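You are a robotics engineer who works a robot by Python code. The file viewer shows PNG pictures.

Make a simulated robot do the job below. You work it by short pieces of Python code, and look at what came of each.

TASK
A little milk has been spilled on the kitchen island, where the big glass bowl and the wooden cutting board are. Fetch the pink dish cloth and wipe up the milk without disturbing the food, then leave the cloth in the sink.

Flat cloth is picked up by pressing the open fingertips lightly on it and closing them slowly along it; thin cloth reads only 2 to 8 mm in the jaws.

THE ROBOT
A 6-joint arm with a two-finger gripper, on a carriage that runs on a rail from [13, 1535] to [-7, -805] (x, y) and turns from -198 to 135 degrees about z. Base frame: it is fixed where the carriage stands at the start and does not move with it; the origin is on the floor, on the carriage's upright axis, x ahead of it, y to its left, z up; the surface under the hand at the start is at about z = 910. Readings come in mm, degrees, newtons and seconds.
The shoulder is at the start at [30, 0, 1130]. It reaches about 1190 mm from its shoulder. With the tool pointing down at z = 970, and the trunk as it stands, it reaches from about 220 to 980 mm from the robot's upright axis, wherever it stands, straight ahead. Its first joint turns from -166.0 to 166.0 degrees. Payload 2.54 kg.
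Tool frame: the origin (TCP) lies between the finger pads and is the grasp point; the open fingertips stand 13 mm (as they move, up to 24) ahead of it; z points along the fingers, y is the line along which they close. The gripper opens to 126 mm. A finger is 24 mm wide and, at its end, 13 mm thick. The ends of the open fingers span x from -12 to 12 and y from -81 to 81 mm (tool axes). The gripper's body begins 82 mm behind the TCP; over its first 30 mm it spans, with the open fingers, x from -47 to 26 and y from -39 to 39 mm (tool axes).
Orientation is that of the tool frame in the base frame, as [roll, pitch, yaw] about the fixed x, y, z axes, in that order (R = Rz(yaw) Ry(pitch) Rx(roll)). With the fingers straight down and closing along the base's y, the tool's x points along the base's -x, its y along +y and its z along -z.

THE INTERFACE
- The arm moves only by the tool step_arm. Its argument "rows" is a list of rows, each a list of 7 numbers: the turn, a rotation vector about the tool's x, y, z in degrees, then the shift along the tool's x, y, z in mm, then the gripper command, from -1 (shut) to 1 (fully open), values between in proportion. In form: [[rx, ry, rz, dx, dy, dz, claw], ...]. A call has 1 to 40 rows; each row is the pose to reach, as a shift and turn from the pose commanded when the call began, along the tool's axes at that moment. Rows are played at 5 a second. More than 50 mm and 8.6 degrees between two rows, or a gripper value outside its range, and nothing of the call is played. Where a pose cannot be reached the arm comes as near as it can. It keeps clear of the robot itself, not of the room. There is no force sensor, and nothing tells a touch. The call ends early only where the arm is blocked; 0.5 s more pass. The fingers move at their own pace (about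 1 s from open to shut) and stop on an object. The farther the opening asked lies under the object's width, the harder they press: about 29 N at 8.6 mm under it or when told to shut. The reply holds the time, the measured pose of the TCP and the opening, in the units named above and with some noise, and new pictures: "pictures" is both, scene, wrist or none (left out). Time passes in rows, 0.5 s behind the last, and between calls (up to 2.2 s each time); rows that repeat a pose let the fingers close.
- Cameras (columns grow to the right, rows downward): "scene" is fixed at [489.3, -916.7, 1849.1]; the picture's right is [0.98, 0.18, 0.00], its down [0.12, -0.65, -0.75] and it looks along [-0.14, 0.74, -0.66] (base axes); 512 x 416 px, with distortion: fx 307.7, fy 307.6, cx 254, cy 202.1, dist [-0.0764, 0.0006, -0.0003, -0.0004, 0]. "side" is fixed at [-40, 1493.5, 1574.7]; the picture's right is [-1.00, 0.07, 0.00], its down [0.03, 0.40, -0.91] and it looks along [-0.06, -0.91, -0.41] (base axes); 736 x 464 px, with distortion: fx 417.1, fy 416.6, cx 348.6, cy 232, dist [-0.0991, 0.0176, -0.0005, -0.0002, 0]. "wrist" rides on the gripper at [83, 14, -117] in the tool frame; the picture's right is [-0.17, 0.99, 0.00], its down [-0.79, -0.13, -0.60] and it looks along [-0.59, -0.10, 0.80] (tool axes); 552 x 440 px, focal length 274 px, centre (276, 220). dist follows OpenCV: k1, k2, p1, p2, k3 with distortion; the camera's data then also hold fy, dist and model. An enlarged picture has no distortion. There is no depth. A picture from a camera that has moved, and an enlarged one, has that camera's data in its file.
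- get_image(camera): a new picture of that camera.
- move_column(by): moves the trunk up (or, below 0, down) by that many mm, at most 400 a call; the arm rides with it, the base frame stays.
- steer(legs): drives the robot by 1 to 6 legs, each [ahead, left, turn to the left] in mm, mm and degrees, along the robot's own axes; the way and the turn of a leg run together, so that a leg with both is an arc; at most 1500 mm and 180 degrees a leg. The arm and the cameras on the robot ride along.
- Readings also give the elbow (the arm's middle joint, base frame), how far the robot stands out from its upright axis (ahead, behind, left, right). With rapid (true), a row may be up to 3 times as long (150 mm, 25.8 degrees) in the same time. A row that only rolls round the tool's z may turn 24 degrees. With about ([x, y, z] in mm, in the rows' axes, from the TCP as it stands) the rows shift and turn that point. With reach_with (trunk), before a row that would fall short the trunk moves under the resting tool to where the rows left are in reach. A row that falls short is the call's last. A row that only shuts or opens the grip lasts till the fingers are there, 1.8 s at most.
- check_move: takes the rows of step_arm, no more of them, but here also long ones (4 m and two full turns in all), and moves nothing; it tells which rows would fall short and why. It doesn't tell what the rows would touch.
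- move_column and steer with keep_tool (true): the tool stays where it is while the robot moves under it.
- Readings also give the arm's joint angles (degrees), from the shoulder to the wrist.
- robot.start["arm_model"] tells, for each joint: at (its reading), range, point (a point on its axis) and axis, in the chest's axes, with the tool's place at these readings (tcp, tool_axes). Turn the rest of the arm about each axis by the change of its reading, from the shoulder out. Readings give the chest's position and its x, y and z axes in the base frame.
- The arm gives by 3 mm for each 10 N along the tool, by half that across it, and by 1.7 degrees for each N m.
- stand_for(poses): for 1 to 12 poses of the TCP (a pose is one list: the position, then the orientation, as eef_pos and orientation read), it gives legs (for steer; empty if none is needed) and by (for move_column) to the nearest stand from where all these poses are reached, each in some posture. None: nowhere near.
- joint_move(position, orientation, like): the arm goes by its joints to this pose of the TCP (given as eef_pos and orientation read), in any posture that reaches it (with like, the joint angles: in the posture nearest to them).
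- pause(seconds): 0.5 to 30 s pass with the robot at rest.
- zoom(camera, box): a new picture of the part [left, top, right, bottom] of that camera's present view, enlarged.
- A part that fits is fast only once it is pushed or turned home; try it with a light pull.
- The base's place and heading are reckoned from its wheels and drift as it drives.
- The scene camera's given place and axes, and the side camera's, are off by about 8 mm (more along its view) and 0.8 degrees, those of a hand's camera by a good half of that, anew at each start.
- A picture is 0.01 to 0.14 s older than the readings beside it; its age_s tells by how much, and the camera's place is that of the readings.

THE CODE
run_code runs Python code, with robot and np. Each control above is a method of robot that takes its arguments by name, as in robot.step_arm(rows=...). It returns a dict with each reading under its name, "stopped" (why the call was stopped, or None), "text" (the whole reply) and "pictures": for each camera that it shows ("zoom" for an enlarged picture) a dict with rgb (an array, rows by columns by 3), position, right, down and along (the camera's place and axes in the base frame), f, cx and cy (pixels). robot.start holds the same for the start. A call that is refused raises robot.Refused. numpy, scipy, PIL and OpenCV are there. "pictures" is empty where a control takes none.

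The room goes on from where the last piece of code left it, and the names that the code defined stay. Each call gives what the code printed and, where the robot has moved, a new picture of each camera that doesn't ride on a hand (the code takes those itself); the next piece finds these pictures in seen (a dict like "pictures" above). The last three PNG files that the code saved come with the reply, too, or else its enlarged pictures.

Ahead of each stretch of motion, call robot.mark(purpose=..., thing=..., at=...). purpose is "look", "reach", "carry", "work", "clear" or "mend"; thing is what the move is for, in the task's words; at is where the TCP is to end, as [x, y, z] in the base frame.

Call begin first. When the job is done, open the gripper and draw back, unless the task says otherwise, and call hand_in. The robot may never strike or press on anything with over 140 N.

Request:
begin()

```text
The code runs in /workdir/runs/start0.
time: 0.0
eef_pos: [551.7, 44.6, 1227.0]
orientation: [180.0, 0.1, -180.0]
gripper_width: 124.8
joint angles: [-4.9, 3.5, 0.0, 106.0, 0.0, 90.0, 4.9]
elbow: [57.9, 1.4, 1576.7]
trunk travel left (down, up): [-350.0, 140.0]
robot x, y, heading: [-0.7, 0.2, -0.0]
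stands out: [599.0, 238.0, 1766.0, 1036.0]
chest position: [-0.1, 0.2, 1128.7]
chest axes: [[1.0, 0.0, 0.0], [0.0, 1.0, 0.0], [0.0, 0.0, 1.0]]
at 0 s; pictures: scene, side
```

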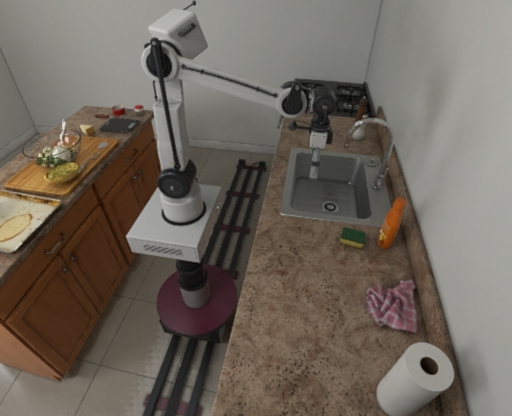

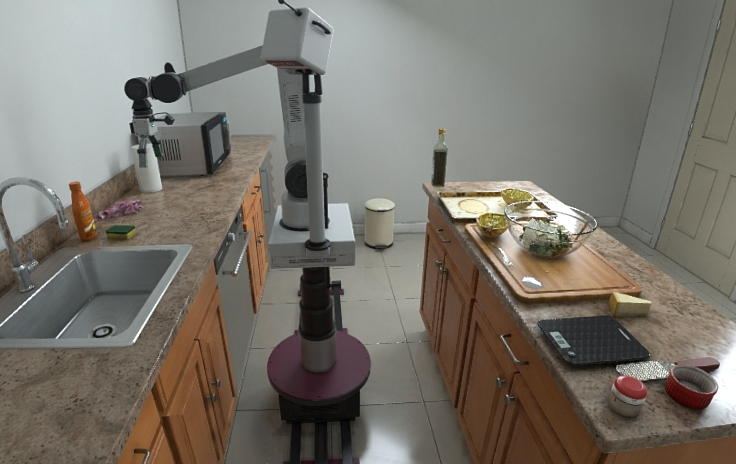

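```python
print(robot.start.keys())
print(robot.start['arm_model'])
print(robot.start['text'] if 'text' in robot.start else '')
from PIL import Image
def save(p,name):
    Image.fromarray(p['rgb']).save(name)
z1=robot.zoom(camera='side',box=[420,160,660,330]); 
print(z1['pictures']['zoom'].keys())
save(z1['pictures']['zoom'],'a.png')
z2=robot.zoom(camera='scene',box=[0,90,170,260]); save(z2['pictures']['zoom'],'b.png')
z3=robot.zoom(camera='scene',box=[340,260,440,350]); save(z3['pictures']['zoom'],'c.png')
```

```text
dict_keys(['stopped', 'text', 'time', 'eef_pos', 'orientation', 'gripper_width', 'joint angles', 'elbow', 'trunk travel left (down, up)', 'robot x, y, heading', 'stands out', 'chest position', 'chest axes', 'pictures', 'arm_model'])
{'at': [-4.86, 3.45, 0.0, 105.99, -0.01, 90.0, 4.86], 'range': [[-164.0, 164.0], [-52.0, 84.0], [0.0, 0.0], [28.0, 167.0], [-164.0, 164.0], [-115.0, 115.0], [-172.0, 172.0]], 'point': [[30.0, 0.0, -178.0], [30.0, 0.0, 0.0], [38.0, 0.7, 133.9], [56.8, 2.3, 446.4], [452.2, 35.9, 332.7], [551.9, 44.4, 332.7], [551.9, 44.4, 267.7]], 'axis': [[0.0, 0.0, -1.0], [0.0, 0.0, 0.0], [0.0, 0.0, 0.0], [0.0, 0.0, 0.0], [0.9964, 0.0848, 0.0], [-0.0848, 0.9964, -0.0001], [0.0, -0.0001, -1.0]], 'slides': [False, False, False, False, False, False, False], 'tcp': [551.9, 44.4, 97.0], 'tool_axes': [[-1.0, 0.0, 0.0], [0.0, 1.0, -0.0001], [0.0, -0.0001, -1.0]]}
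time: 0.0
eef_pos: [551.7, 44.6, 1227.0]
orientation: [180.0, 0.1, -180.0]
gripper_width: 124.8
joint angles: [-4.9, 3.5, 0.0, 106.0, 0.0, 90.0, 4.9]
elbow: [57.9, 1.4, 1576.7]
trunk travel left (down, up): [-350.0, 140.0]
robot x, y, heading: [-0.7, 0.2, -0.0]
stands out: [599.0, 238.0, 1766.0, 1036.0]
chest position: [-0.1, 0.2, 1128.7]
chest axes: [[1.0, 0.0, 0.0], [0.0, 1.0, 0.0], [0.0, 0.0, 1.0]]
dict_keys(['position', 'right', 'down', 'along', 'f', 'cx', 'cy', 'age_s', 'rgb'])
at 0 s; pictures: a.png, b.png, c.png
```

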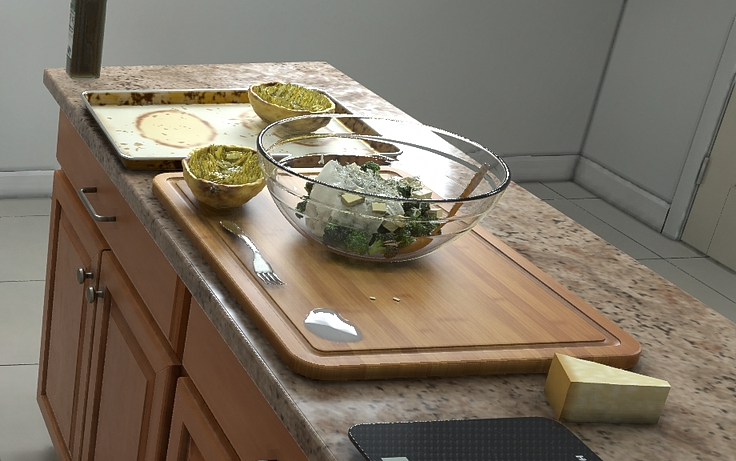

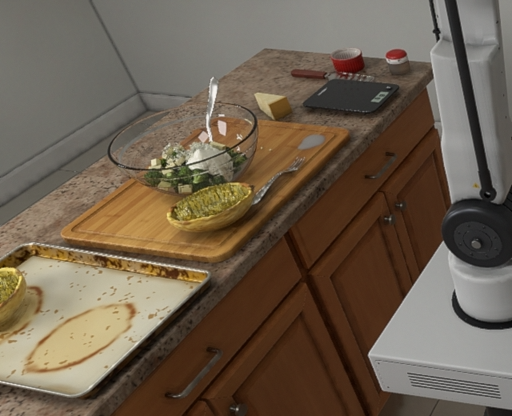

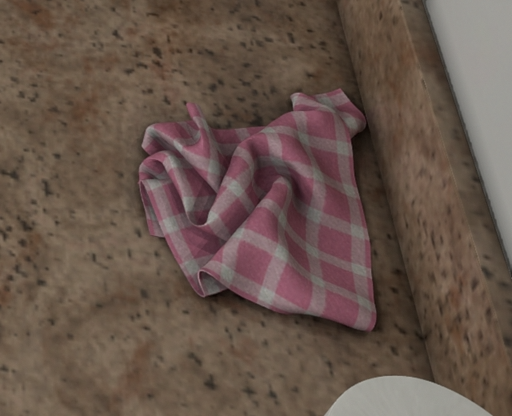

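```python
import cv2
from scipy.spatial.transform import Rotation as Rot
def ray(p,u,v):
    if 'dist' in p:
        K=np.array([[p['f'],0,p['cx']],[0,p.get('fy',p['f']),p['cy']],[0,0,1]])
        x,y=cv2.undistortPoints(np.array([[[u,v]]],float),K,np.array(p['dist'],float))[0,0]
    else:
        x=(u-p['cx'])/p['f'];y=(v-p['cy'])/p['f']
    d=np.array(p['along'])+x*np.array(p['right'])+y*np.array(p['down'])
    return np.array(p['position'],float),d/np.linalg.norm(d)
def onz(p,u,v,z):
    o,d=ray(p,u,v); return o+d*(z-o[2])/d[2]
def tri(*obs):
    A=np.zeros((3,3));b=np.zeros(3);R=[]
    for p,u,v in obs:
        o,d=ray(p,u,v);M=np.eye(3)-np.outer(d,d);A+=M;b+=M@o;R.append((o,M))
    x=np.linalg.solve(A,b)
    return x.round(1),[round(float(np.linalg.norm(M@(x-o))),1) for o,M in R]
def proj(p,X):
    d=np.array(X,float)-np.array(p['position'])
    c=np.array([d@np.array(p['right']),d@np.array(p['down']),d@np.array(p['along'])])
    K=np.array([[p['f'],0,p['cx']],[0,p.get('fy',p['f']),p['cy']],[0,0,1]])
    return cv2.projectPoints(c[None],np.zeros(3),np.zeros(3),K,np.array(p.get('dist',[0,0,0,0,0]),float))[0][0,0]
for k,p in robot.start['pictures'].items(): print(k,{a:b for a,b in p.items() if a!='rgb'})
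Z1=z1['pictures']['zoom'];Z2=z2['pictures']['zoom'];Z3=z3['pictures']['zoom']
print({a:b for a,b in Z1.items() if a!='rgb'})
print('milk',tri((Z1,332,324),(Z2,311,141)))
print('fork tip',tri((Z1,272,283),(Z2,301,159)))
def zoom(cam,box,name):
    p=robot.zoom(camera=cam,box=box)['pictures']['zoom']; save(p,name); return p
Z4=zoom('side',[60,160,200,250],'a.png')
Z5=zoom('side',[480,245,600,320],'b.png')
Z6=zoom('scene',[70,120,135,175],'c.png')
```

```text
scene {'position': array([ 489.3, -916.7, 1849.1]), 'right': array([0.9828, 0.1847, 0.    ]), 'down': array([ 0.1219, -0.6485, -0.7514]), 'along': array([-0.1388,  0.7385, -0.6598]), 'f': 307.7, 'cx': 254.0, 'cy': 202.1, 'fy': 307.6, 'dist': array([-0.0764,  0.0006, -0.0003, -0.0004,  0.    ]), 'model': 'radial', 'age_s': 0.045}
wrist {'position': array([ 468.8,   58.4, 1344.1]), 'right': array([1.664e-01, 9.861e-01, 6.000e-04]), 'down': array([ 0.7903, -0.1338,  0.5979]), 'along': array([ 0.5898, -0.099 , -0.8016]), 'f': 273.5, 'cx': 276.0, 'cy': 220.0, 'age_s': 0.049}
side {'position': array([ -40. , 1493.5, 1574.7]), 'right': array([-0.9975,  0.0708,  0.    ]), 'down': array([ 0.0287,  0.4042, -0.9142]), 'along': array([-0.0647, -0.9119, -0.4053]), 'f': 417.1, 'cx': 348.6, 'cy': 232.0, 'fy': 416.6, 'dist': array([-0.0991,  0.0176, -0.0005, -0.0002,  0.    ]), 'model': 'radial', 'age_s': 0.037}
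{'position': array([ -40. , 1493.5, 1574.7]), 'right': array([-0.9975,  0.0708,  0.    ]), 'down': array([ 0.0287,  0.4042, -0.9142]), 'along': array([-0.0647, -0.9119, -0.4053]), 'f': 1061.6, 'cx': -145.5, 'cy': 194.3, 'age_s': 0.037}
milk (array([-678.8,  453.9,  928.5]), [1.0, 1.0])
fork tip (array([-646.2,  361.8,  934.9]), [1.8, 1.8])
at 0 s; pictures: a.png, b.png, c.png
```

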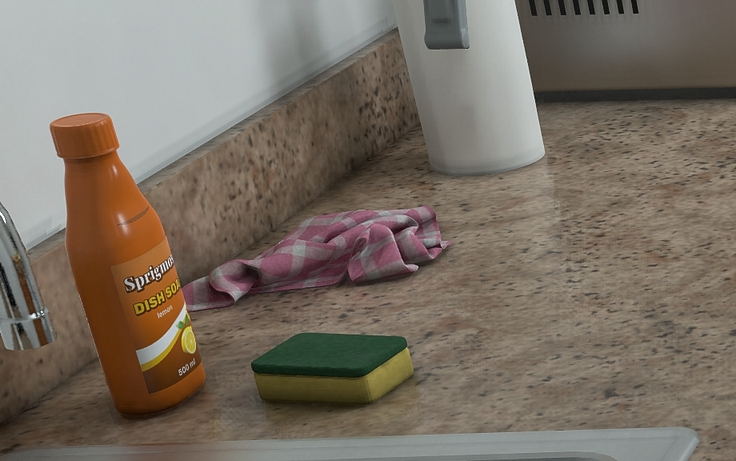

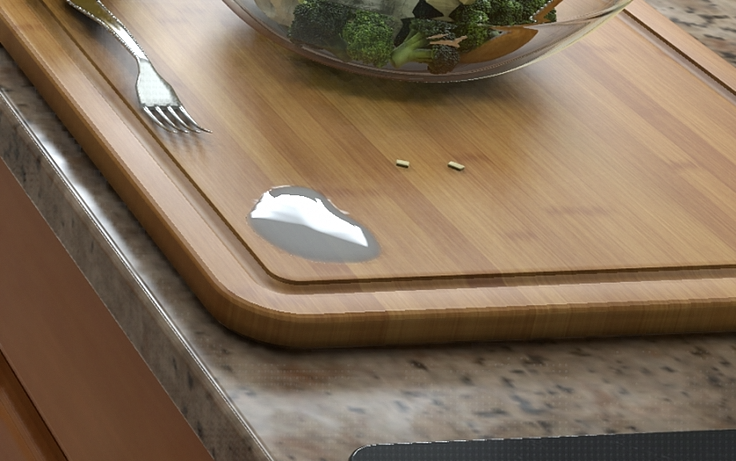

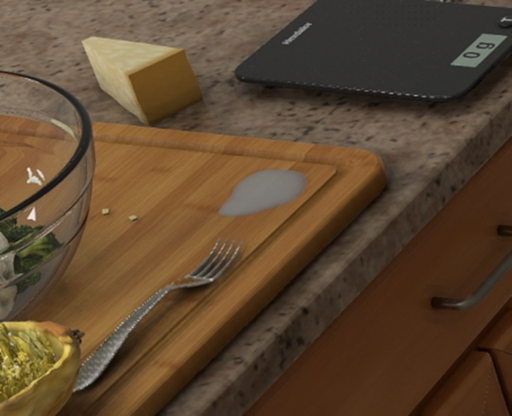

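```python
print('crumb1',tri((Z5,402,163),(Z6,133,218)))
print('crumb2',tri((Z5,456,166),(Z6,105,211)))
print('inner corner',tri((Z5,283,279),(Z6,335,168)))
for n,uv in dict(a=(248,217),b=(283,186),c=(340,207),d=(381,250),e=(360,262),f=(300,258)).items(): print('milk side',onz(Z5,*uv,929).round())
for uv in [(218,212),(240,182),(275,168),(305,178),(300,194),(265,209)]: print('milk scene',onz(Z6,*uv,929).round())
print('fork',tri((Z5,211,133),(Z6,216,241)),tri((Z5,172,133),(Z6,243,243)))
print('cloth')
for uv in [(193,103),(145,135),(140,180),(150,233),(205,296),(375,330),(367,122),(342,90),(293,95)]: print(uv,onz(Z3,*uv,915).round())
for uv in [(265,140),(283,185),(240,200),(195,225)]: print(uv,onz(Z3,*uv,945).round())
for uv in [(183,309),(240,304),(355,284),(417,271),(449,243)]: print(uv,onz(Z4,*uv,912).round())
S=robot.start['pictures']['scene'];D=robot.start['pictures']['side']
print('sink',[onz(S,*uv,912).round() for uv in [(290,149),(381,156),(392,226),(280,214)]])
print('sink',[onz(D,*uv,912).round() for uv in [(191,245),(133,345),(60,248)]])
print('drain',tri((S,331,206),(D,103,331)))
W0=robot.get_image(camera='wrist')['pictures']['wrist'];save(W0,'a.png')
Z7=zoom('scene',[260,100,420,260],'b.png')
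Z8=zoom('scene',[360,270,425,340],'c.png')
```

```text
crumb1 (array([-757. ,  398.1,  928. ]), [0.1, 0.1])
crumb2 (array([-785. ,  403.4,  928. ]), [0.0, 0.0])
inner corner (array([-641.9,  500.9,  924.9]), [2.2, 2.2])
milk side [-645.  450.  929.]
milk side [-679.  419.  929.]
milk side [-699.  443.  929.]
milk side [-698.  486.  929.]
milk side [-682.  497.  929.]
milk side [-653.  491.  929.]
milk scene [-695.  417.  929.]
milk scene [-704.  462.  929.]
milk scene [-688.  488.  929.]
milk scene [-656.  478.  929.]
milk scene [-646.  454.  929.]
milk scene [-661.  428.  929.]
fork (array([-662.2,  367.9,  935.1]), [1.3, 1.3]) (array([-639.4,  368.1,  935.9]), [1.1, 1.1])
cloth
(193, 103) [ 813. -222.  915.]
(145, 135) [ 771. -261.  915.]
(140, 180) [ 764. -303.  915.]
(150, 233) [ 767. -348.  915.]
(205, 296) [ 802. -391.  915.]
(375, 330) [ 919. -395.  915.]
(367, 122) [ 950. -215.  915.]
(342, 90) [ 937. -186.  915.]
(293, 95) [ 896. -199.  915.]
(265, 140) [ 854. -269.  945.]
(283, 185) [ 861. -307.  945.]
(240, 200) [ 827. -326.  945.]
(195, 225) [ 792. -353.  945.]
(183, 309) [ 956. -200.  912.]
(240, 304) [ 912. -208.  912.]
(355, 284) [ 832. -250.  912.]
(417, 271) [ 789. -280.  912.]
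(449, 243) [ 788. -353.  912.]
sink [array([411., 627., 912.]), array([927., 655., 912.]), array([905.,  88., 912.]), array([420.,  75., 912.])]
sink [array([446.,  80., 912.]), array([437., 657., 912.]), array([950.,  75., 912.])]
drain (array([678.5, 371.7, 743.9]), [8.1, 8.1])
at 0 s; pictures: a.png, b.png, c.png
```

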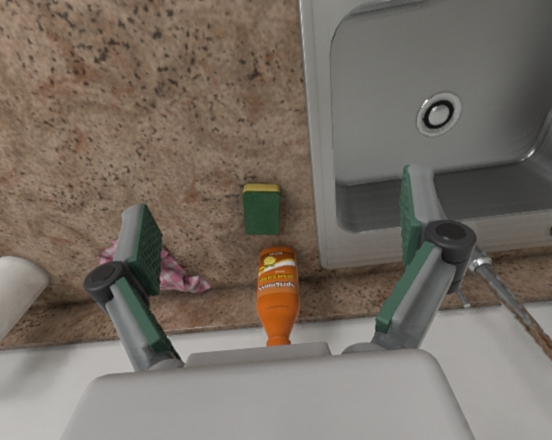

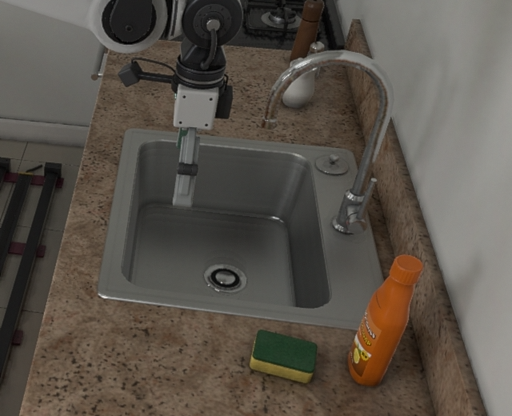

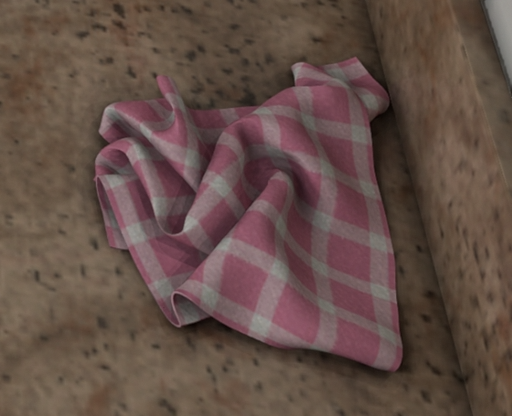

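```python
from scipy.interpolate import CubicSpline, PchipInterpolator
def Rdown(a):  # fingers down, hand turned a deg ccw from the start orientation
    return Rot.from_euler('z',a,degrees=True)*Rot.from_matrix(np.diag([-1.,1,-1]))
cmd={'p':np.array([551.8,44.6,1227.0]),'R':Rdown(0),'g':1.0}
def mkrows(poses):
    rows=[]
    for p,R,g in poses:
        rv=(cmd['R'].inv()*R).as_rotvec(degrees=True); d=cmd['R'].inv().apply(np.array(p,float)-cmd['p'])
        rows.append([*map(float,rv),*map(float,d),float(np.clip(g,-1,1))])
    return rows
def play(poses,pictures='wrist',**k):
    r=robot.step_arm(rows=mkrows(poses),pictures=pictures,**k)
    p,R,g=poses[-1]; cmd.update(p=np.array(p,float),R=R,g=g)
    print('t',r['time'],'pos',r['eef_pos'],'cmd',np.round(p,1),'ori',r['orientation'],'w',r['gripper_width'],'stopped',r['stopped'],'j',r['joint angles'])
    if r['stopped']: print(r['text'])
    return r
def path(wps,step=40,astep=7,ease=True):
    # wps: rows of x,y,z,yaw,grip (the first is the present one)
    W=np.array(wps,float)
    s=np.r_[0,np.cumsum(np.maximum(np.linalg.norm(np.diff(W[:,:3],axis=0),axis=1)/step,np.abs(np.diff(W[:,3]))/astep)+1e-6)]
    f=PchipInterpolator(s,W) if len(W)>2 else (lambda t: W[0]+np.outer(t/s[-1],W[1]-W[0]))
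    n=int(np.ceil(s[-1]))+(2 if ease else 0)
    v=np.ones(n)
    if ease and n>=4: v[0]=v[-1]=.35; v[1]=v[-2]=.75
    t=np.cumsum(v)/v.sum()*s[-1]
    return [(q[:3],Rdown(q[3]),q[4]) for q in f(t)]
print(robot.check_move(rows=mkrows([((840,-295,1050),Rdown(0),1),((840,-295,922),Rdown(0),1)]))['text'])
for a in (180,146,270):
    print(a,robot.stand_for(poses=[[-675,520,950,*Rdown(a).as_euler('xyz',degrees=True)],[-690,420,950,*Rdown(a).as_euler('xyz',degrees=True)]])['text'])
# bowl rim: fit a level circle to both views
from scipy.optimize import least_squares
o1=[(257,143),(300,117),(400,120),(480,145),(510,178),(480,198),(400,200),(300,176)]
o2=[(108,155),(130,127),(180,107),(230,102),(257,122),(235,151),(180,168),(130,169)]
def res(q):
    return [np.linalg.norm(onz(Z1,*uv,q[2])[:2]-q[:2])-q[3] for uv in o1]+[np.linalg.norm(onz(Z2,*uv,q[2])[:2]-q[:2])-q[3] for uv in o2]
q=least_squares(res,[-830,230,1050,160]);print('bowl',q.x.round(),np.round(q.fun))
print('cheese',[onz(Z1,*uv,910).round() for uv in [(545,392),(560,421),(658,424)]])
print('scale',[onz(Z1,*uv,925).round() for uv in [(352,426),(555,418)]])
print('board',[onz(Z1,*uv,928).round() for uv in [(300,362),(638,348),(153,177)]])
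print('towel',onz(S,400,400,910).round(),onz(Z4,487,160,910).round(), 'soap',tri((Z4,82,120),(Z7,407,263)))
print('faucet spout',tri((Z7,270,124),(D,63,226)), 'base',tri((Z7,348,226),(D,26,288)))
print('sponge', tri((Z4,365,377),(Z7,258,332)))
```

```text
every row is in reach
180 legs: [[1.3, 153.2, 0.0]]
by: 0.0
146 legs: [[1.3, 153.2, 0.0]]
by: 0.0
270 legs: [[1.3, 153.2, 0.0]]
by: 0.0
bowl [-816.  242. 1055.  152.] [ -7.  -2.  12.  10.   6.   5.   0.  -6.  -7. -13.  -8.   2.  -1.  13.
   1.  -5.]
cheese [array([-858.,  580.,  910.]), array([-839.,  632.,  910.]), array([-937.,  644.,  910.])]
scale [array([-605.,  644.,  925.]), array([-819.,  646.,  925.])]
board [array([-603.,  531.,  928.]), array([-998.,  530.,  928.]), array([-613.,    5.,  928.])]
towel [ 840. -604.  910.] [ 849. -617.  910.] soap (array([ 865.5,   -3. , 1134.8]), [10.1, 10.1])
faucet spout (array([ 697.3,  379.6, 1117.8]), [12.2, 12.2]) base (array([884.8, 373.2, 911.2]), [9.6, 9.6])
sponge (array([697.2,  20.2, 934.7]), [8.5, 8.5])
at 0 s; pictures: scene, side
```

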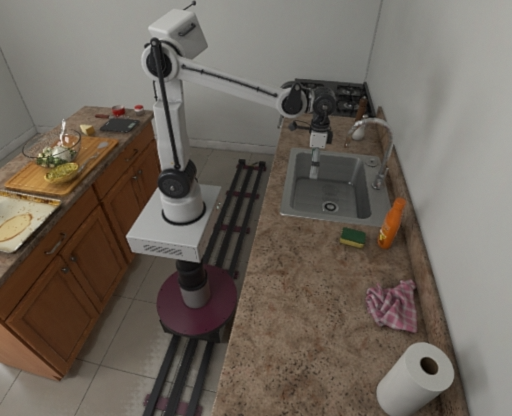

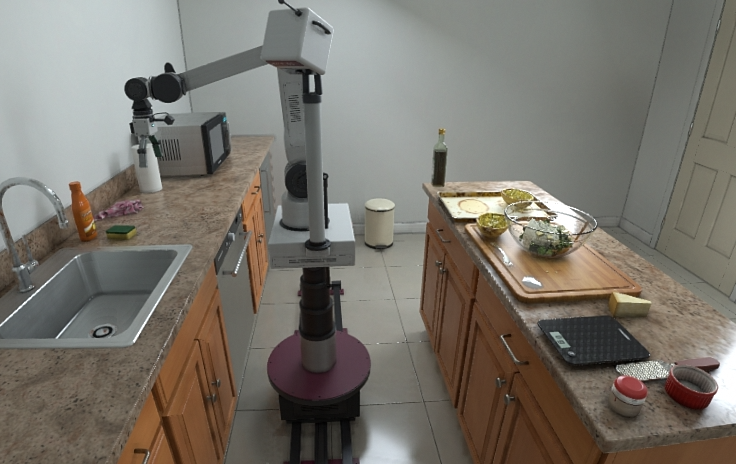

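```python
def pol(r,a,z): return (30+r*np.cos(np.radians(a)),r*np.sin(np.radians(a)),z)
P=[(pol(560,a,1200),Rdown(a),1) for a in (30,60,90,120,140)]
for tgt in [(-675,520,1100),(-675,520,950),(-690,420,950)]:
    print(tgt,robot.check_move(rows=mkrows(P+[(tgt,Rdown(180),1)]))['text'])
for tgt in [(-675,520,950),(-690,420,950),(-675,457,950)]:
    print(tgt,robot.stand_for(poses=[[*tgt,*Rdown(180).as_euler('xyz',degrees=True)]])['text'])
```

```text
(-675, 520, 1100) would fall short: row 3, 4, 5, 6 (row 3: the arm would meet the robot's body; short by 225.0 mm and 23.0 degrees; another posture of the arm reaches the last pose; with reach_with the robot looks for a place from which the rows are in reach)
(-675, 520, 950) would fall short: row 3, 4, 5, 6 (row 3: the arm would meet the robot's body; short by 225.0 mm and 23.0 degrees; another posture of the arm reaches the last pose; with reach_with the robot looks for a place from which the rows are in reach)
(-690, 420, 950) would fall short: row 3, 4, 5, 6 (row 3: the arm would meet the robot's body; short by 225.0 mm and 23.0 degrees; another posture of the arm reaches the last pose; with reach_with the robot looks for a place from which the rows are in reach)
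(-675, 520, 950) legs: [[2.0, 231.4, 0.0]]
by: 0.0
(-690, 420, 950) legs: [[1.3, 153.2, 0.0]]
by: 0.0
(-675, 457, 950) legs: [[1.3, 153.2, 0.0]]
by: 0.0
at 0 s; pictures: scene, side
```

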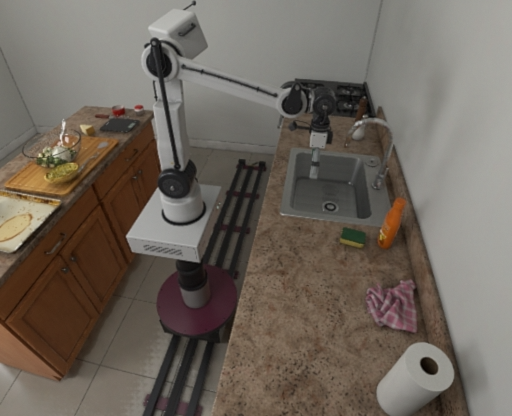

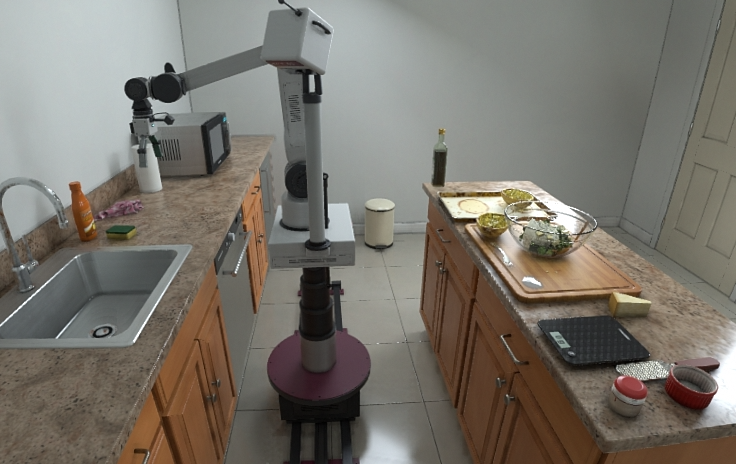

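```python
robot.mark(purpose='reach',thing='pink dish cloth',at=[842,-297,925])
r=play(path([[551.8,44.6,1227,0,1],[740,-210,1150,0,1],[835,-295,1030,0,1]]))
W1=r['pictures']['wrist'];save(W1,'a.png')
Z9=zoom('scene',[330,220,450,345],'b.png')
Z10=zoom('side',[70,130,190,240],'c.png')
```

```text
t 3.6 pos [833.7, -294.3, 1030.4] cmd [ 835. -295. 1030.] ori [180.0, 0.1, -180.0] w 124.5 stopped None j [20.1, 54.1, 0.0, 107.7, 0.0, 90.0, -20.1]
at 4 s; pictures: scene, side, a.png, b.png, c.png
```

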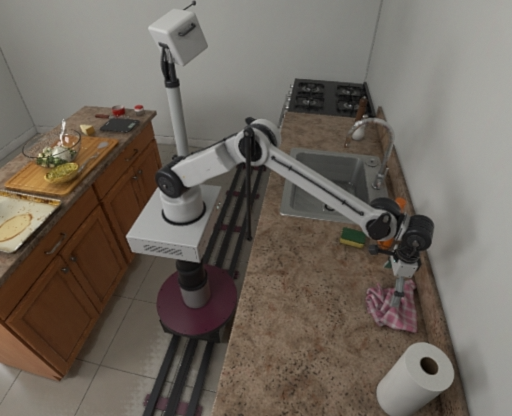

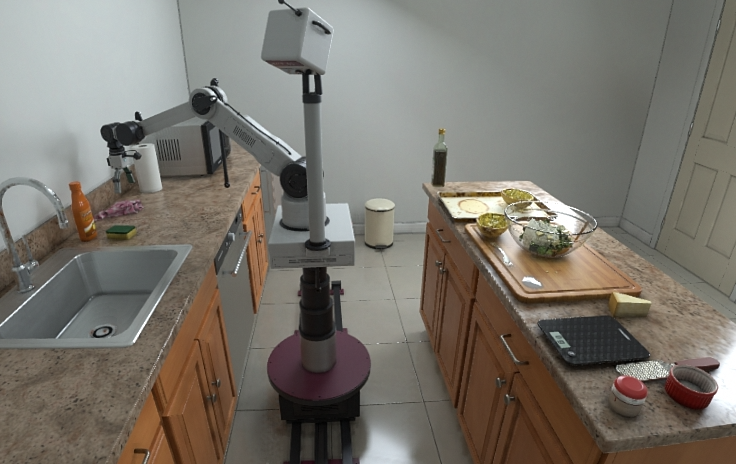

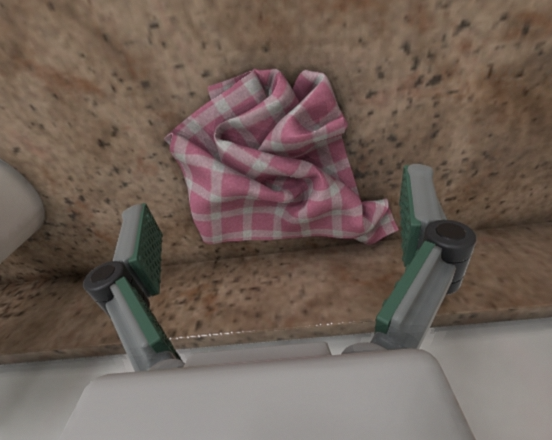

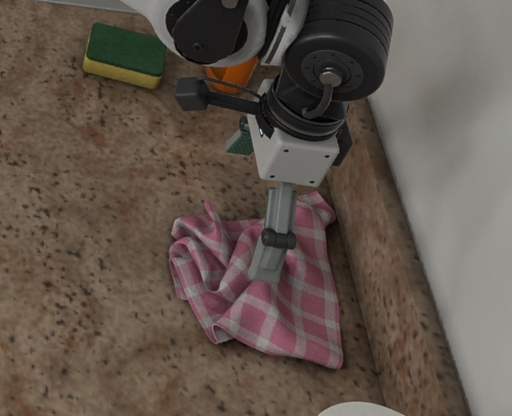

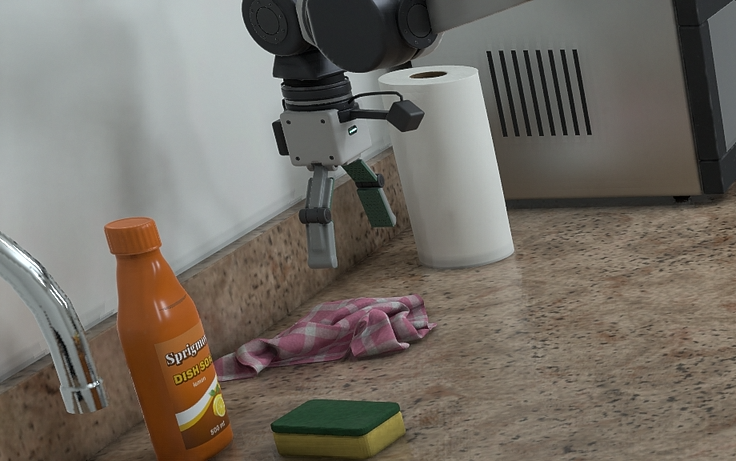

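```python
def projN(p,X):
    d=X-np.array(p['position'])
    c=np.stack([d@np.array(p['right']),d@np.array(p['down']),d@np.array(p['along'])],-1)
    x=c[...,0]/c[...,2];y=c[...,1]/c[...,2]
    if 'dist' in p:
        k=p['dist'];r2=x*x+y*y;f=1+k[0]*r2+k[1]*r2*r2;x=x*f;y=y*f
    return (p['f']*x+p['cx']).astype(np.float32),(p.get('fy',p['f'])*y+p['cy']).astype(np.float32)
def ortho(p,x0,x1,y0,y1,z,s=1.):
    xs=np.arange(x0,x1,s);ys=np.arange(y1,y0,-s);X,Y=np.meshgrid(xs,ys)
    u,v=projN(p,np.stack([X,Y,np.full_like(X,z)],-1).astype(float))
    return cv2.remap(p['rgb'],u,v,cv2.INTER_CUBIC)
def grid(im,x0,x1,y0,y1,s,d=50):
    im=im.copy()
    for x in range(int(np.ceil(x0/d)*d),x1,d):
        u=int((x-x0)/s);cv2.line(im,(u,0),(u,im.shape[0]),(0,255,255),1);cv2.putText(im,str(x),(u+2,12),0,.4,(255,255,0),1)
    for y in range(int(np.ceil(y0/d)*d),y1,d):
        v=int((y1-y)/s);cv2.line(im,(0,v),(im.shape[1],v),(0,255,255),1);cv2.putText(im,str(y),(2,v-2),0,.4,(255,255,0),1)
    return im
def hp(im):
    g=cv2.cvtColor(im,cv2.COLOR_RGB2GRAY).astype(np.float32);return cv2.GaussianBlur(g,(0,0),1.5)-cv2.GaussianBlur(g,(0,0),8)
for z in range(898,925,4):
    a=hp(ortho(W0,660,760,-220,-110,z));b=hp(ortho(W1,645,775,-235,-95,z))
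    m=cv2.matchTemplate(b,a,cv2.TM_CCOEFF_NORMED);_,mx,_,l=cv2.minMaxLoc(m);print(z,round(mx,2),l[0]-15,l[1]-15)
print('corner',tri((W1,205,242),(Z3,375,330)), tri((W1,166,138),(Z3,201,273)), tri((W1,397,231),(Z3,342,90),(Z4,183,306)))
print('corner W0W1',tri((W1,397,231),(W0,211,288)))
print('rod end',tri((seen['scene'],249,240),(seen['side'],227,187)))
print('rod end now',tri((robot.get_image(camera='scene')['pictures']['scene'],249,240),(robot.get_image(camera='side')['pictures']['side'],227,187)), r['elbow'])
Image.fromarray(grid(ortho(W1,720,1000,-440,-150,925,.4),720,1000,-440,-150,.4)).save('a.png')
```

```text
898 0.1 14 -15
902 0.1 15 -13
906 0.08 14 15
910 0.06 15 15
914 0.03 5 1
918 0.06 7 5
922 0.09 8 9
corner (array([ 926.7, -391.2,  916.6]), [8.1, 8.1]) (array([ 805.5, -380. ,  927.9]), [7.9, 7.9]) (array([ 943.3, -184.9,  920.6]), [6.6, 8.8, 2.6])
corner W0W1 (array([ 955.1, -180.7,  918.1]), [0.6, 0.6])
rod end (array([ 346.5, -211.6, 1041.6]), [7.3, 7.3])
rod end now (array([ 346.5, -211.6, 1041.6]), [7.3, 7.3]) [372.1, -124.0, 1393.3]
at 4 s; pictures: a.png
```

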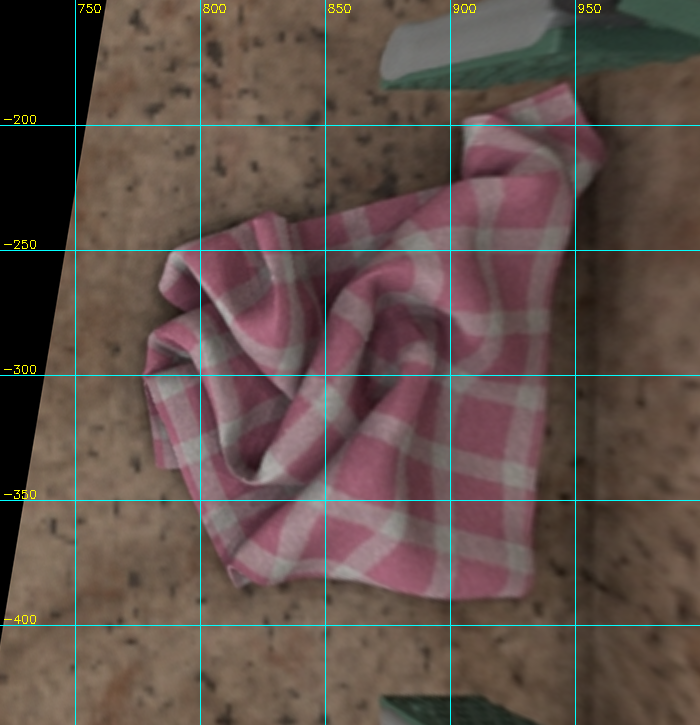

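```python
for box in [(775,850,-215,-130),(765,830,-200,-60),(760,800,-480,-400)]:
  out=[]
  for z in range(898,925,4):
    a=hp(ortho(W0,*box,z));b=hp(ortho(W1,box[0]-15,box[1]+15,box[2]-15,box[3]+15,z))
    m=cv2.matchTemplate(b,a,cv2.TM_CCOEFF_NORMED);_,mx,_,l=cv2.minMaxLoc(m);out.append((z,round(mx,2),l[0]-15,l[1]-15))
  print(out)
Image.fromarray(np.hstack([grid(ortho(w,700,1000,-500,-50,910,.7),700,1000,-500,-50,.7) for w in (W0,W1)])).save('a.png')
```

```text
[(898, 0.9, -5, -15), (902, 0.93, -3, -11), (906, 0.95, -1, -7), (910, 0.96, 1, -3), (914, 0.96, 3, 1), (918, 0.95, 5, 5), (922, 0.94, 7, 9)]
[(898, 0.42, -5, -15), (902, 0.42, -3, -11), (906, 0.45, 0, -7), (910, 0.5, 2, -3), (914, 0.54, 4, 1), (918, 0.55, 6, 6), (922, 0.54, 8, 10)]
[(898, 0.92, -6, -10), (902, 0.92, -3, -8), (906, 0.89, -1, -6), (910, 0.89, 2, -4), (914, 0.93, 4, -2), (918, 0.95, 6, 0), (922, 0.93, 9, 2)]
at 4 s; pictures: a.png
```

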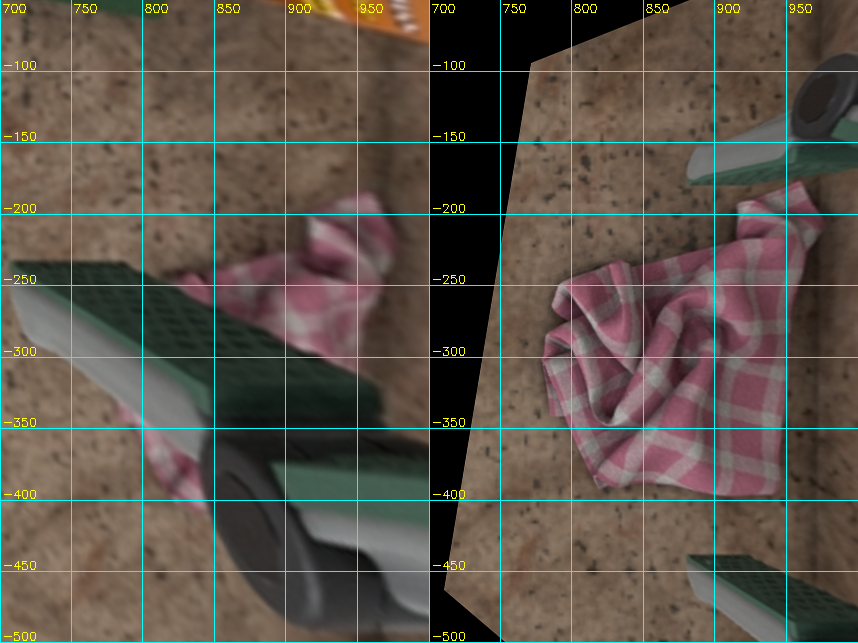

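```python
robot.mark(purpose='reach',thing='pink dish cloth',at=[848,-307,925])
ps=path([[835,-295,1030,0,1],[846,-305,975,0,1],[848,-307,925,0,1]],step=25)
r=play(ps); save(r['pictures']['wrist'],'a.png')
```

```text
t 5.5 pos [848.9, -305.6, 926.1] cmd [ 848. -307.  925.] ori [180.0, 0.1, -180.0] w 124.4 stopped None j [20.5, 63.0, 0.0, 114.6, 0.0, 90.0, -20.5]
at 5 s; pictures: scene, side, a.png
```

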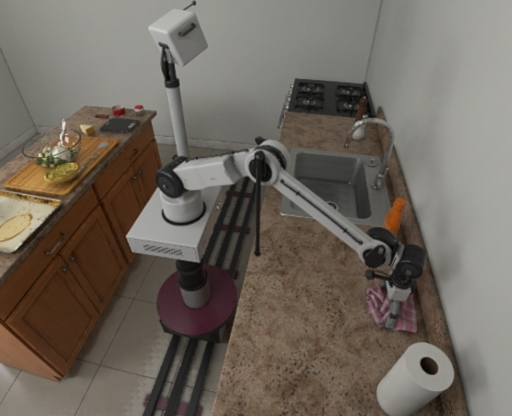

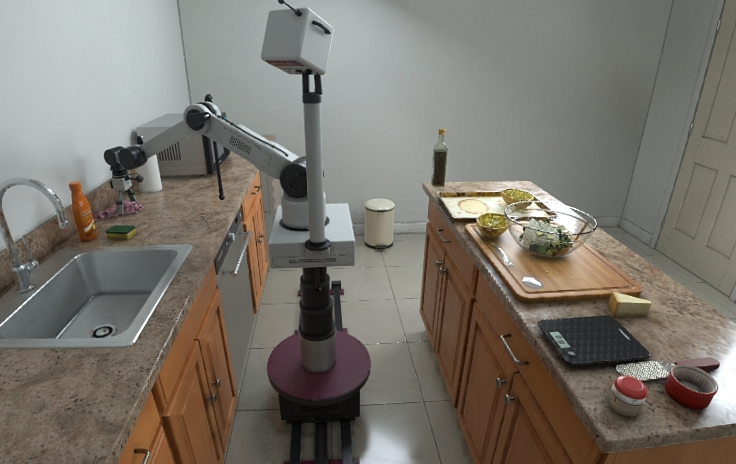

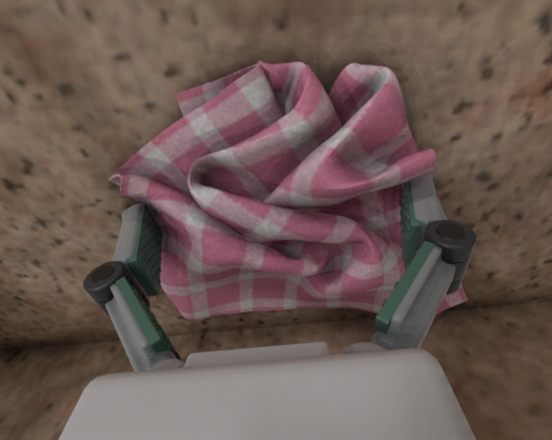

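```python
def ext(w): return 24-11*((w-45)/81)**2
ps=[]
for w in [116,105,94,83,72,61,50,39,28,17,6,0,0]:
    ps.append(((848,-307,911.5+ext(w)-(0 if w>20 else -1)),Rdown(0),w/63-1))
r=play(ps); save(r['pictures']['wrist'],'a.png')
Z=zoom('scene',[350,260,440,345],'b.png')
Z=zoom('side',[85,170,165,235],'c.png')
```

```text
t 18.7 pos [847.3, -307.4, 934.9] cmd [ 848.  -307.   933.1] ori [-179.7, 0.0, -179.9] w 6.5 stopped None j [20.6, 62.3, 0.0, 113.9, -0.2, 89.9, -20.6]
at 20 s; pictures: scene, side, a.png, b.png, c.png
```

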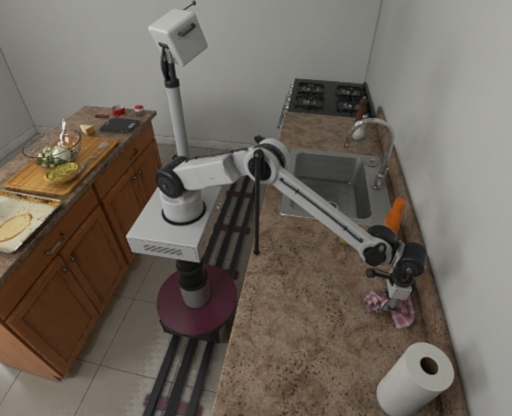

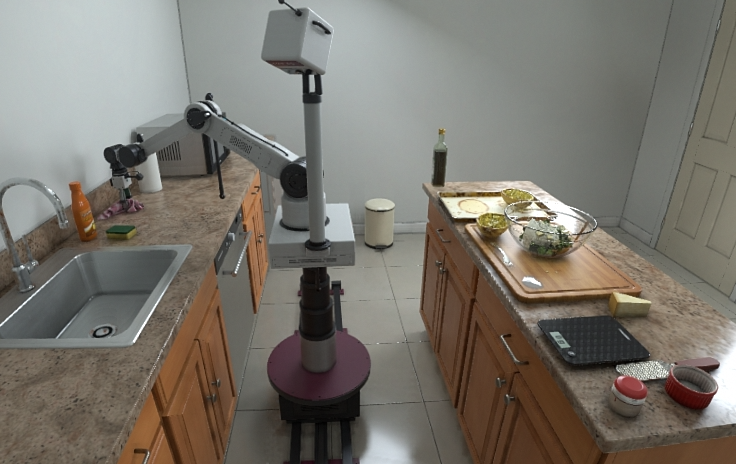

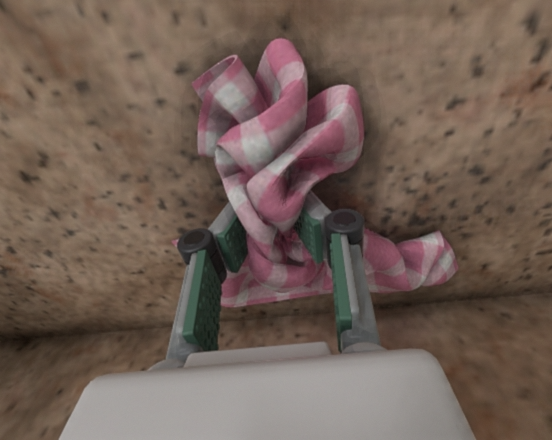

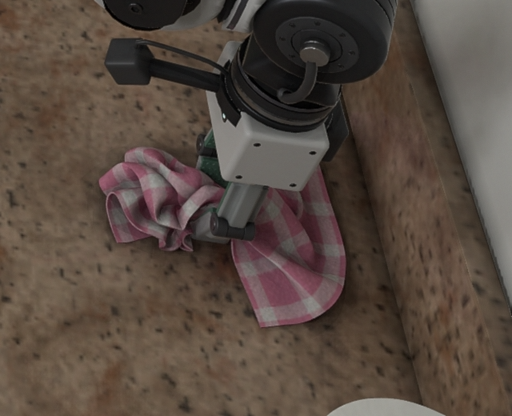

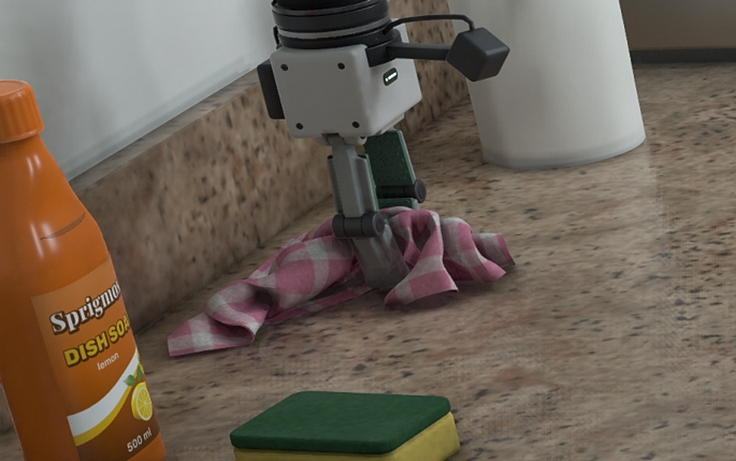

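```python
robot.mark(purpose='carry',thing='pink dish cloth',at=[570,0,1180])
r=play(path([[848,-307,933.1,0,-1],[842,-303,1040,0,-1],[740,-215,1150,8,-1],[570,0,1180,25,-1]],step=38))
W2=r['pictures']['wrist'];save(W2,'a.png')
Za=zoom('scene',[265,110,385,230],'b.png')
Zb=zoom('side',[85,130,215,250],'c.png')
```

```text
t 23.5 pos [569.9, -0.4, 1178.1] cmd [ 570.   -0. 1180.] ori [-179.9, -0.2, -155.4] w 6.5 stopped None j [-0.1, 7.7, 0.0, 112.7, -0.1, 90.1, -24.6]
at 24 s; pictures: scene, side, a.png, b.png, c.png
```

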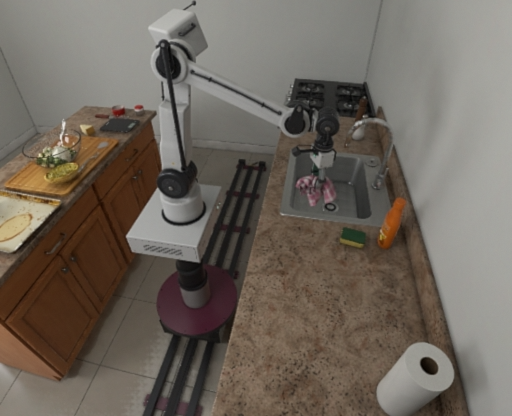

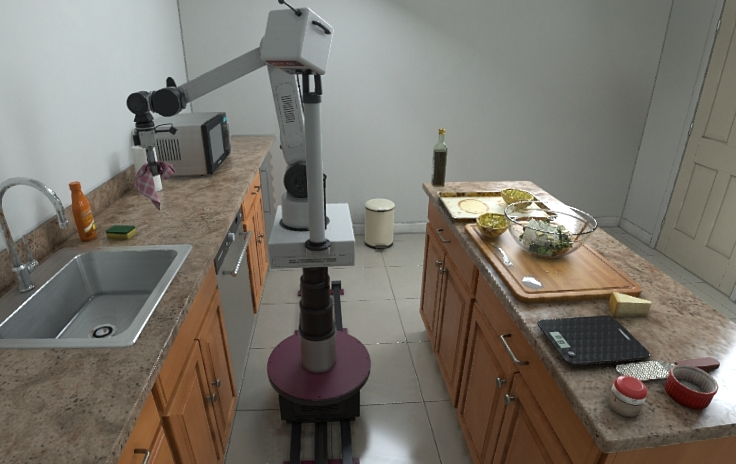

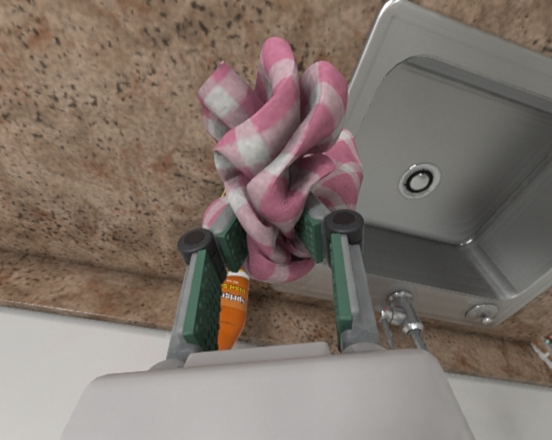

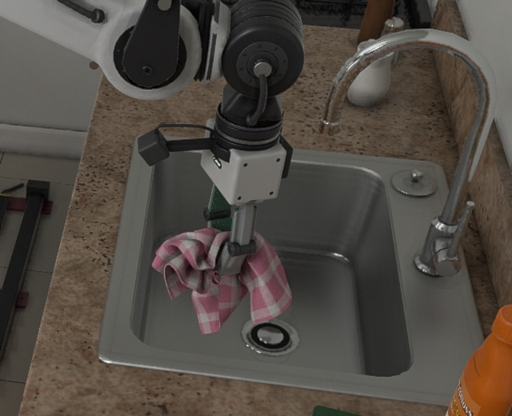

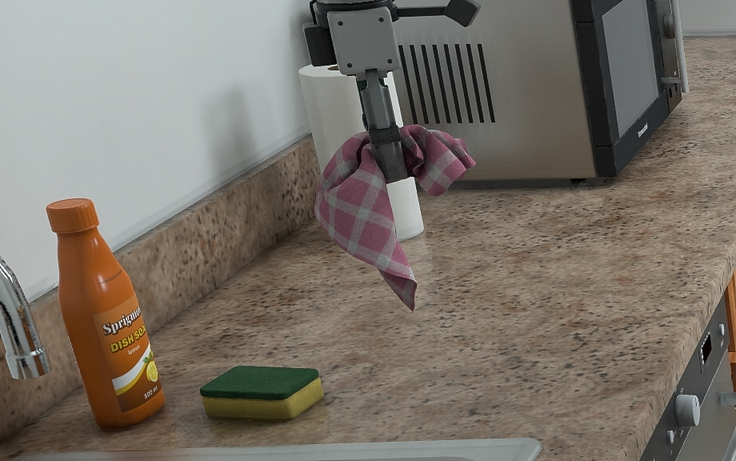

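```python
print('flap tip',tri((Za,208,333),(Zb,412,310)))
def steer(legs,before):
    r=robot.steer(legs=legs); a=np.array(before['robot x, y, heading']);b=np.array(r['robot x, y, heading'])
    T=Rot.from_euler('z',b[2]-a[2],degrees=True)
    cmd['p']=T.apply(cmd['p']-[a[0],a[1],0])+[b[0],b[1],0];cmd['R']=T*cmd['R']
    print(r['text']);print(cmd['p'],cmd['R'].as_euler('xyz',degrees=True));return r
robot.mark(purpose='carry',thing='pink dish cloth to the milk',at=[-380,424,1180])
r=steer([[0,0,132]],r)
W3=robot.get_image(camera='wrist')['pictures']['wrist'];save(W3,'a.png')
Zc=zoom('side',[400,130,640,330],'b.png')
Zd=zoom('scene',[60,50,200,180],'c.png')
```

```text
flap tip (array([ 556.1,   23.5, 1030.5]), [6.9, 6.9])
time: 29.9
eef_pos: [-397.9, 407.5, 1178.7]
orientation: [-179.8, 0.2, -20.8]
gripper_width: 5.7
joint angles: [-0.2, 7.5, 0.0, 112.7, -0.2, 89.8, -24.7]
elbow: [-61.3, 63.9, 1572.9]
trunk travel left (down, up): [-350.0, 140.0]
robot x, y, heading: [1.8, 1.7, 134.1]
stands out: [1344.0, 827.0, 822.0, 1336.0]
chest position: [-0.1, 0.1, 1128.7]
chest axes: [[-0.6984, 0.7157, 0.0], [-0.7157, -0.6984, -0.0001], [0.0, -0.0001, 1.0]]
[-395.21380776  411.67386069 1180.        ] [-180.     0.   -20.9]
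at 31 s; pictures: scene, side, a.png, b.png, c.png
```

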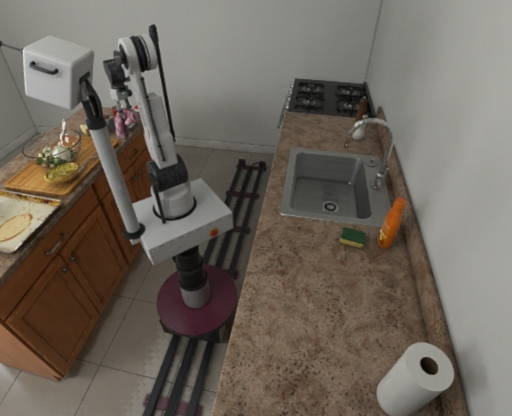

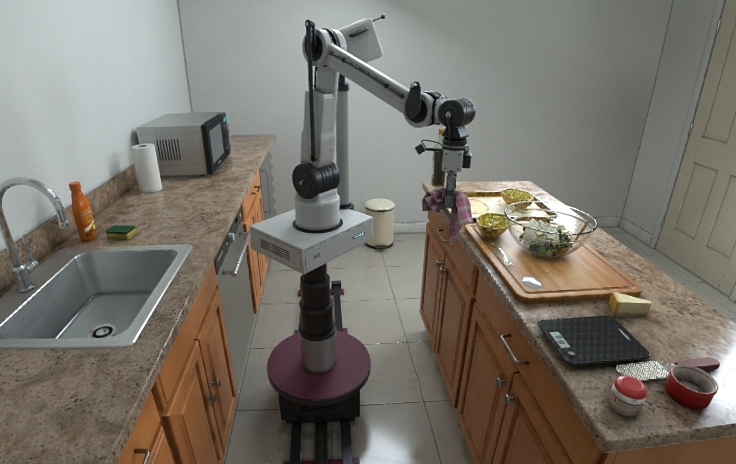

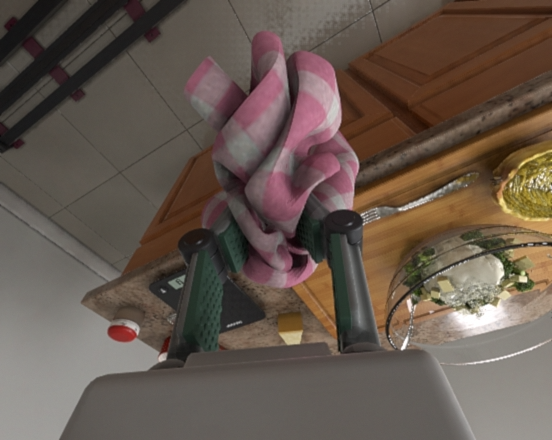

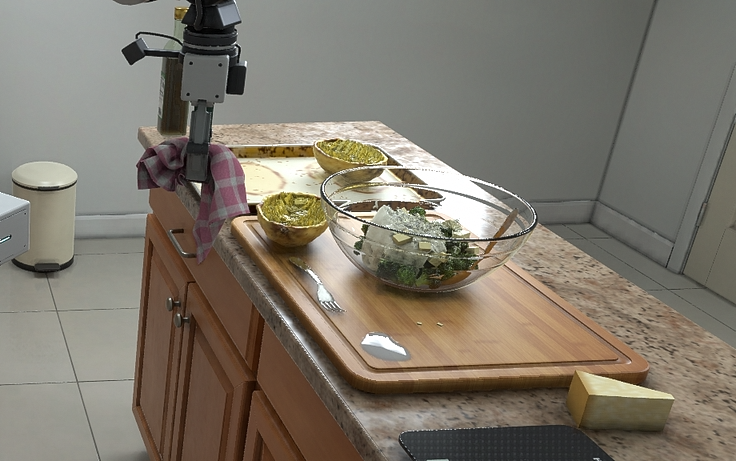

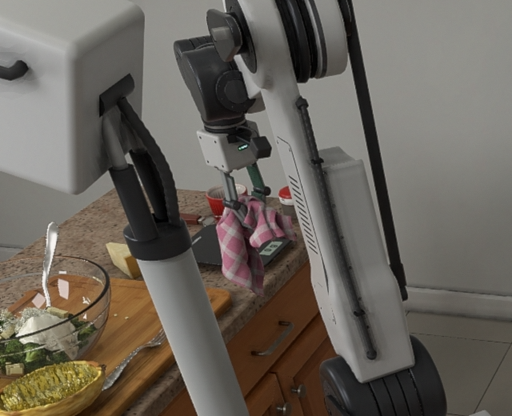

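```python
cmd['p']=Rot.from_euler('z',134.3,degrees=True).apply([570,0,1180]);cmd['R']=Rdown(159.3)
Wz=zoom('wrist',[340,140,500,270],'a.png')
Ze=zoom('side',[480,225,560,305],'b.png')
Image.fromarray(np.hstack([grid(ortho(w,-900,-550,150,680,928,.8),-900,-550,150,680,.8) for w in (W3,Z1,Z2)])).save('c.png')
for n,X in dict(tcp=cmd['p'],tip=cmd['p']-[0,0,22],cam=W3['position']).items(): print(n,proj(Zc,X),proj(Zd,X))
```

```text
tcp [193.35118739 166.22568215] [269.04165403 204.29585596]
tip [191.71454804 182.18778786] [272.54478684 216.6985514 ]
cam [136.48371862  72.12899031] [279.36251921 149.73695335]
at 31 s; pictures: a.png, b.png, c.png
```

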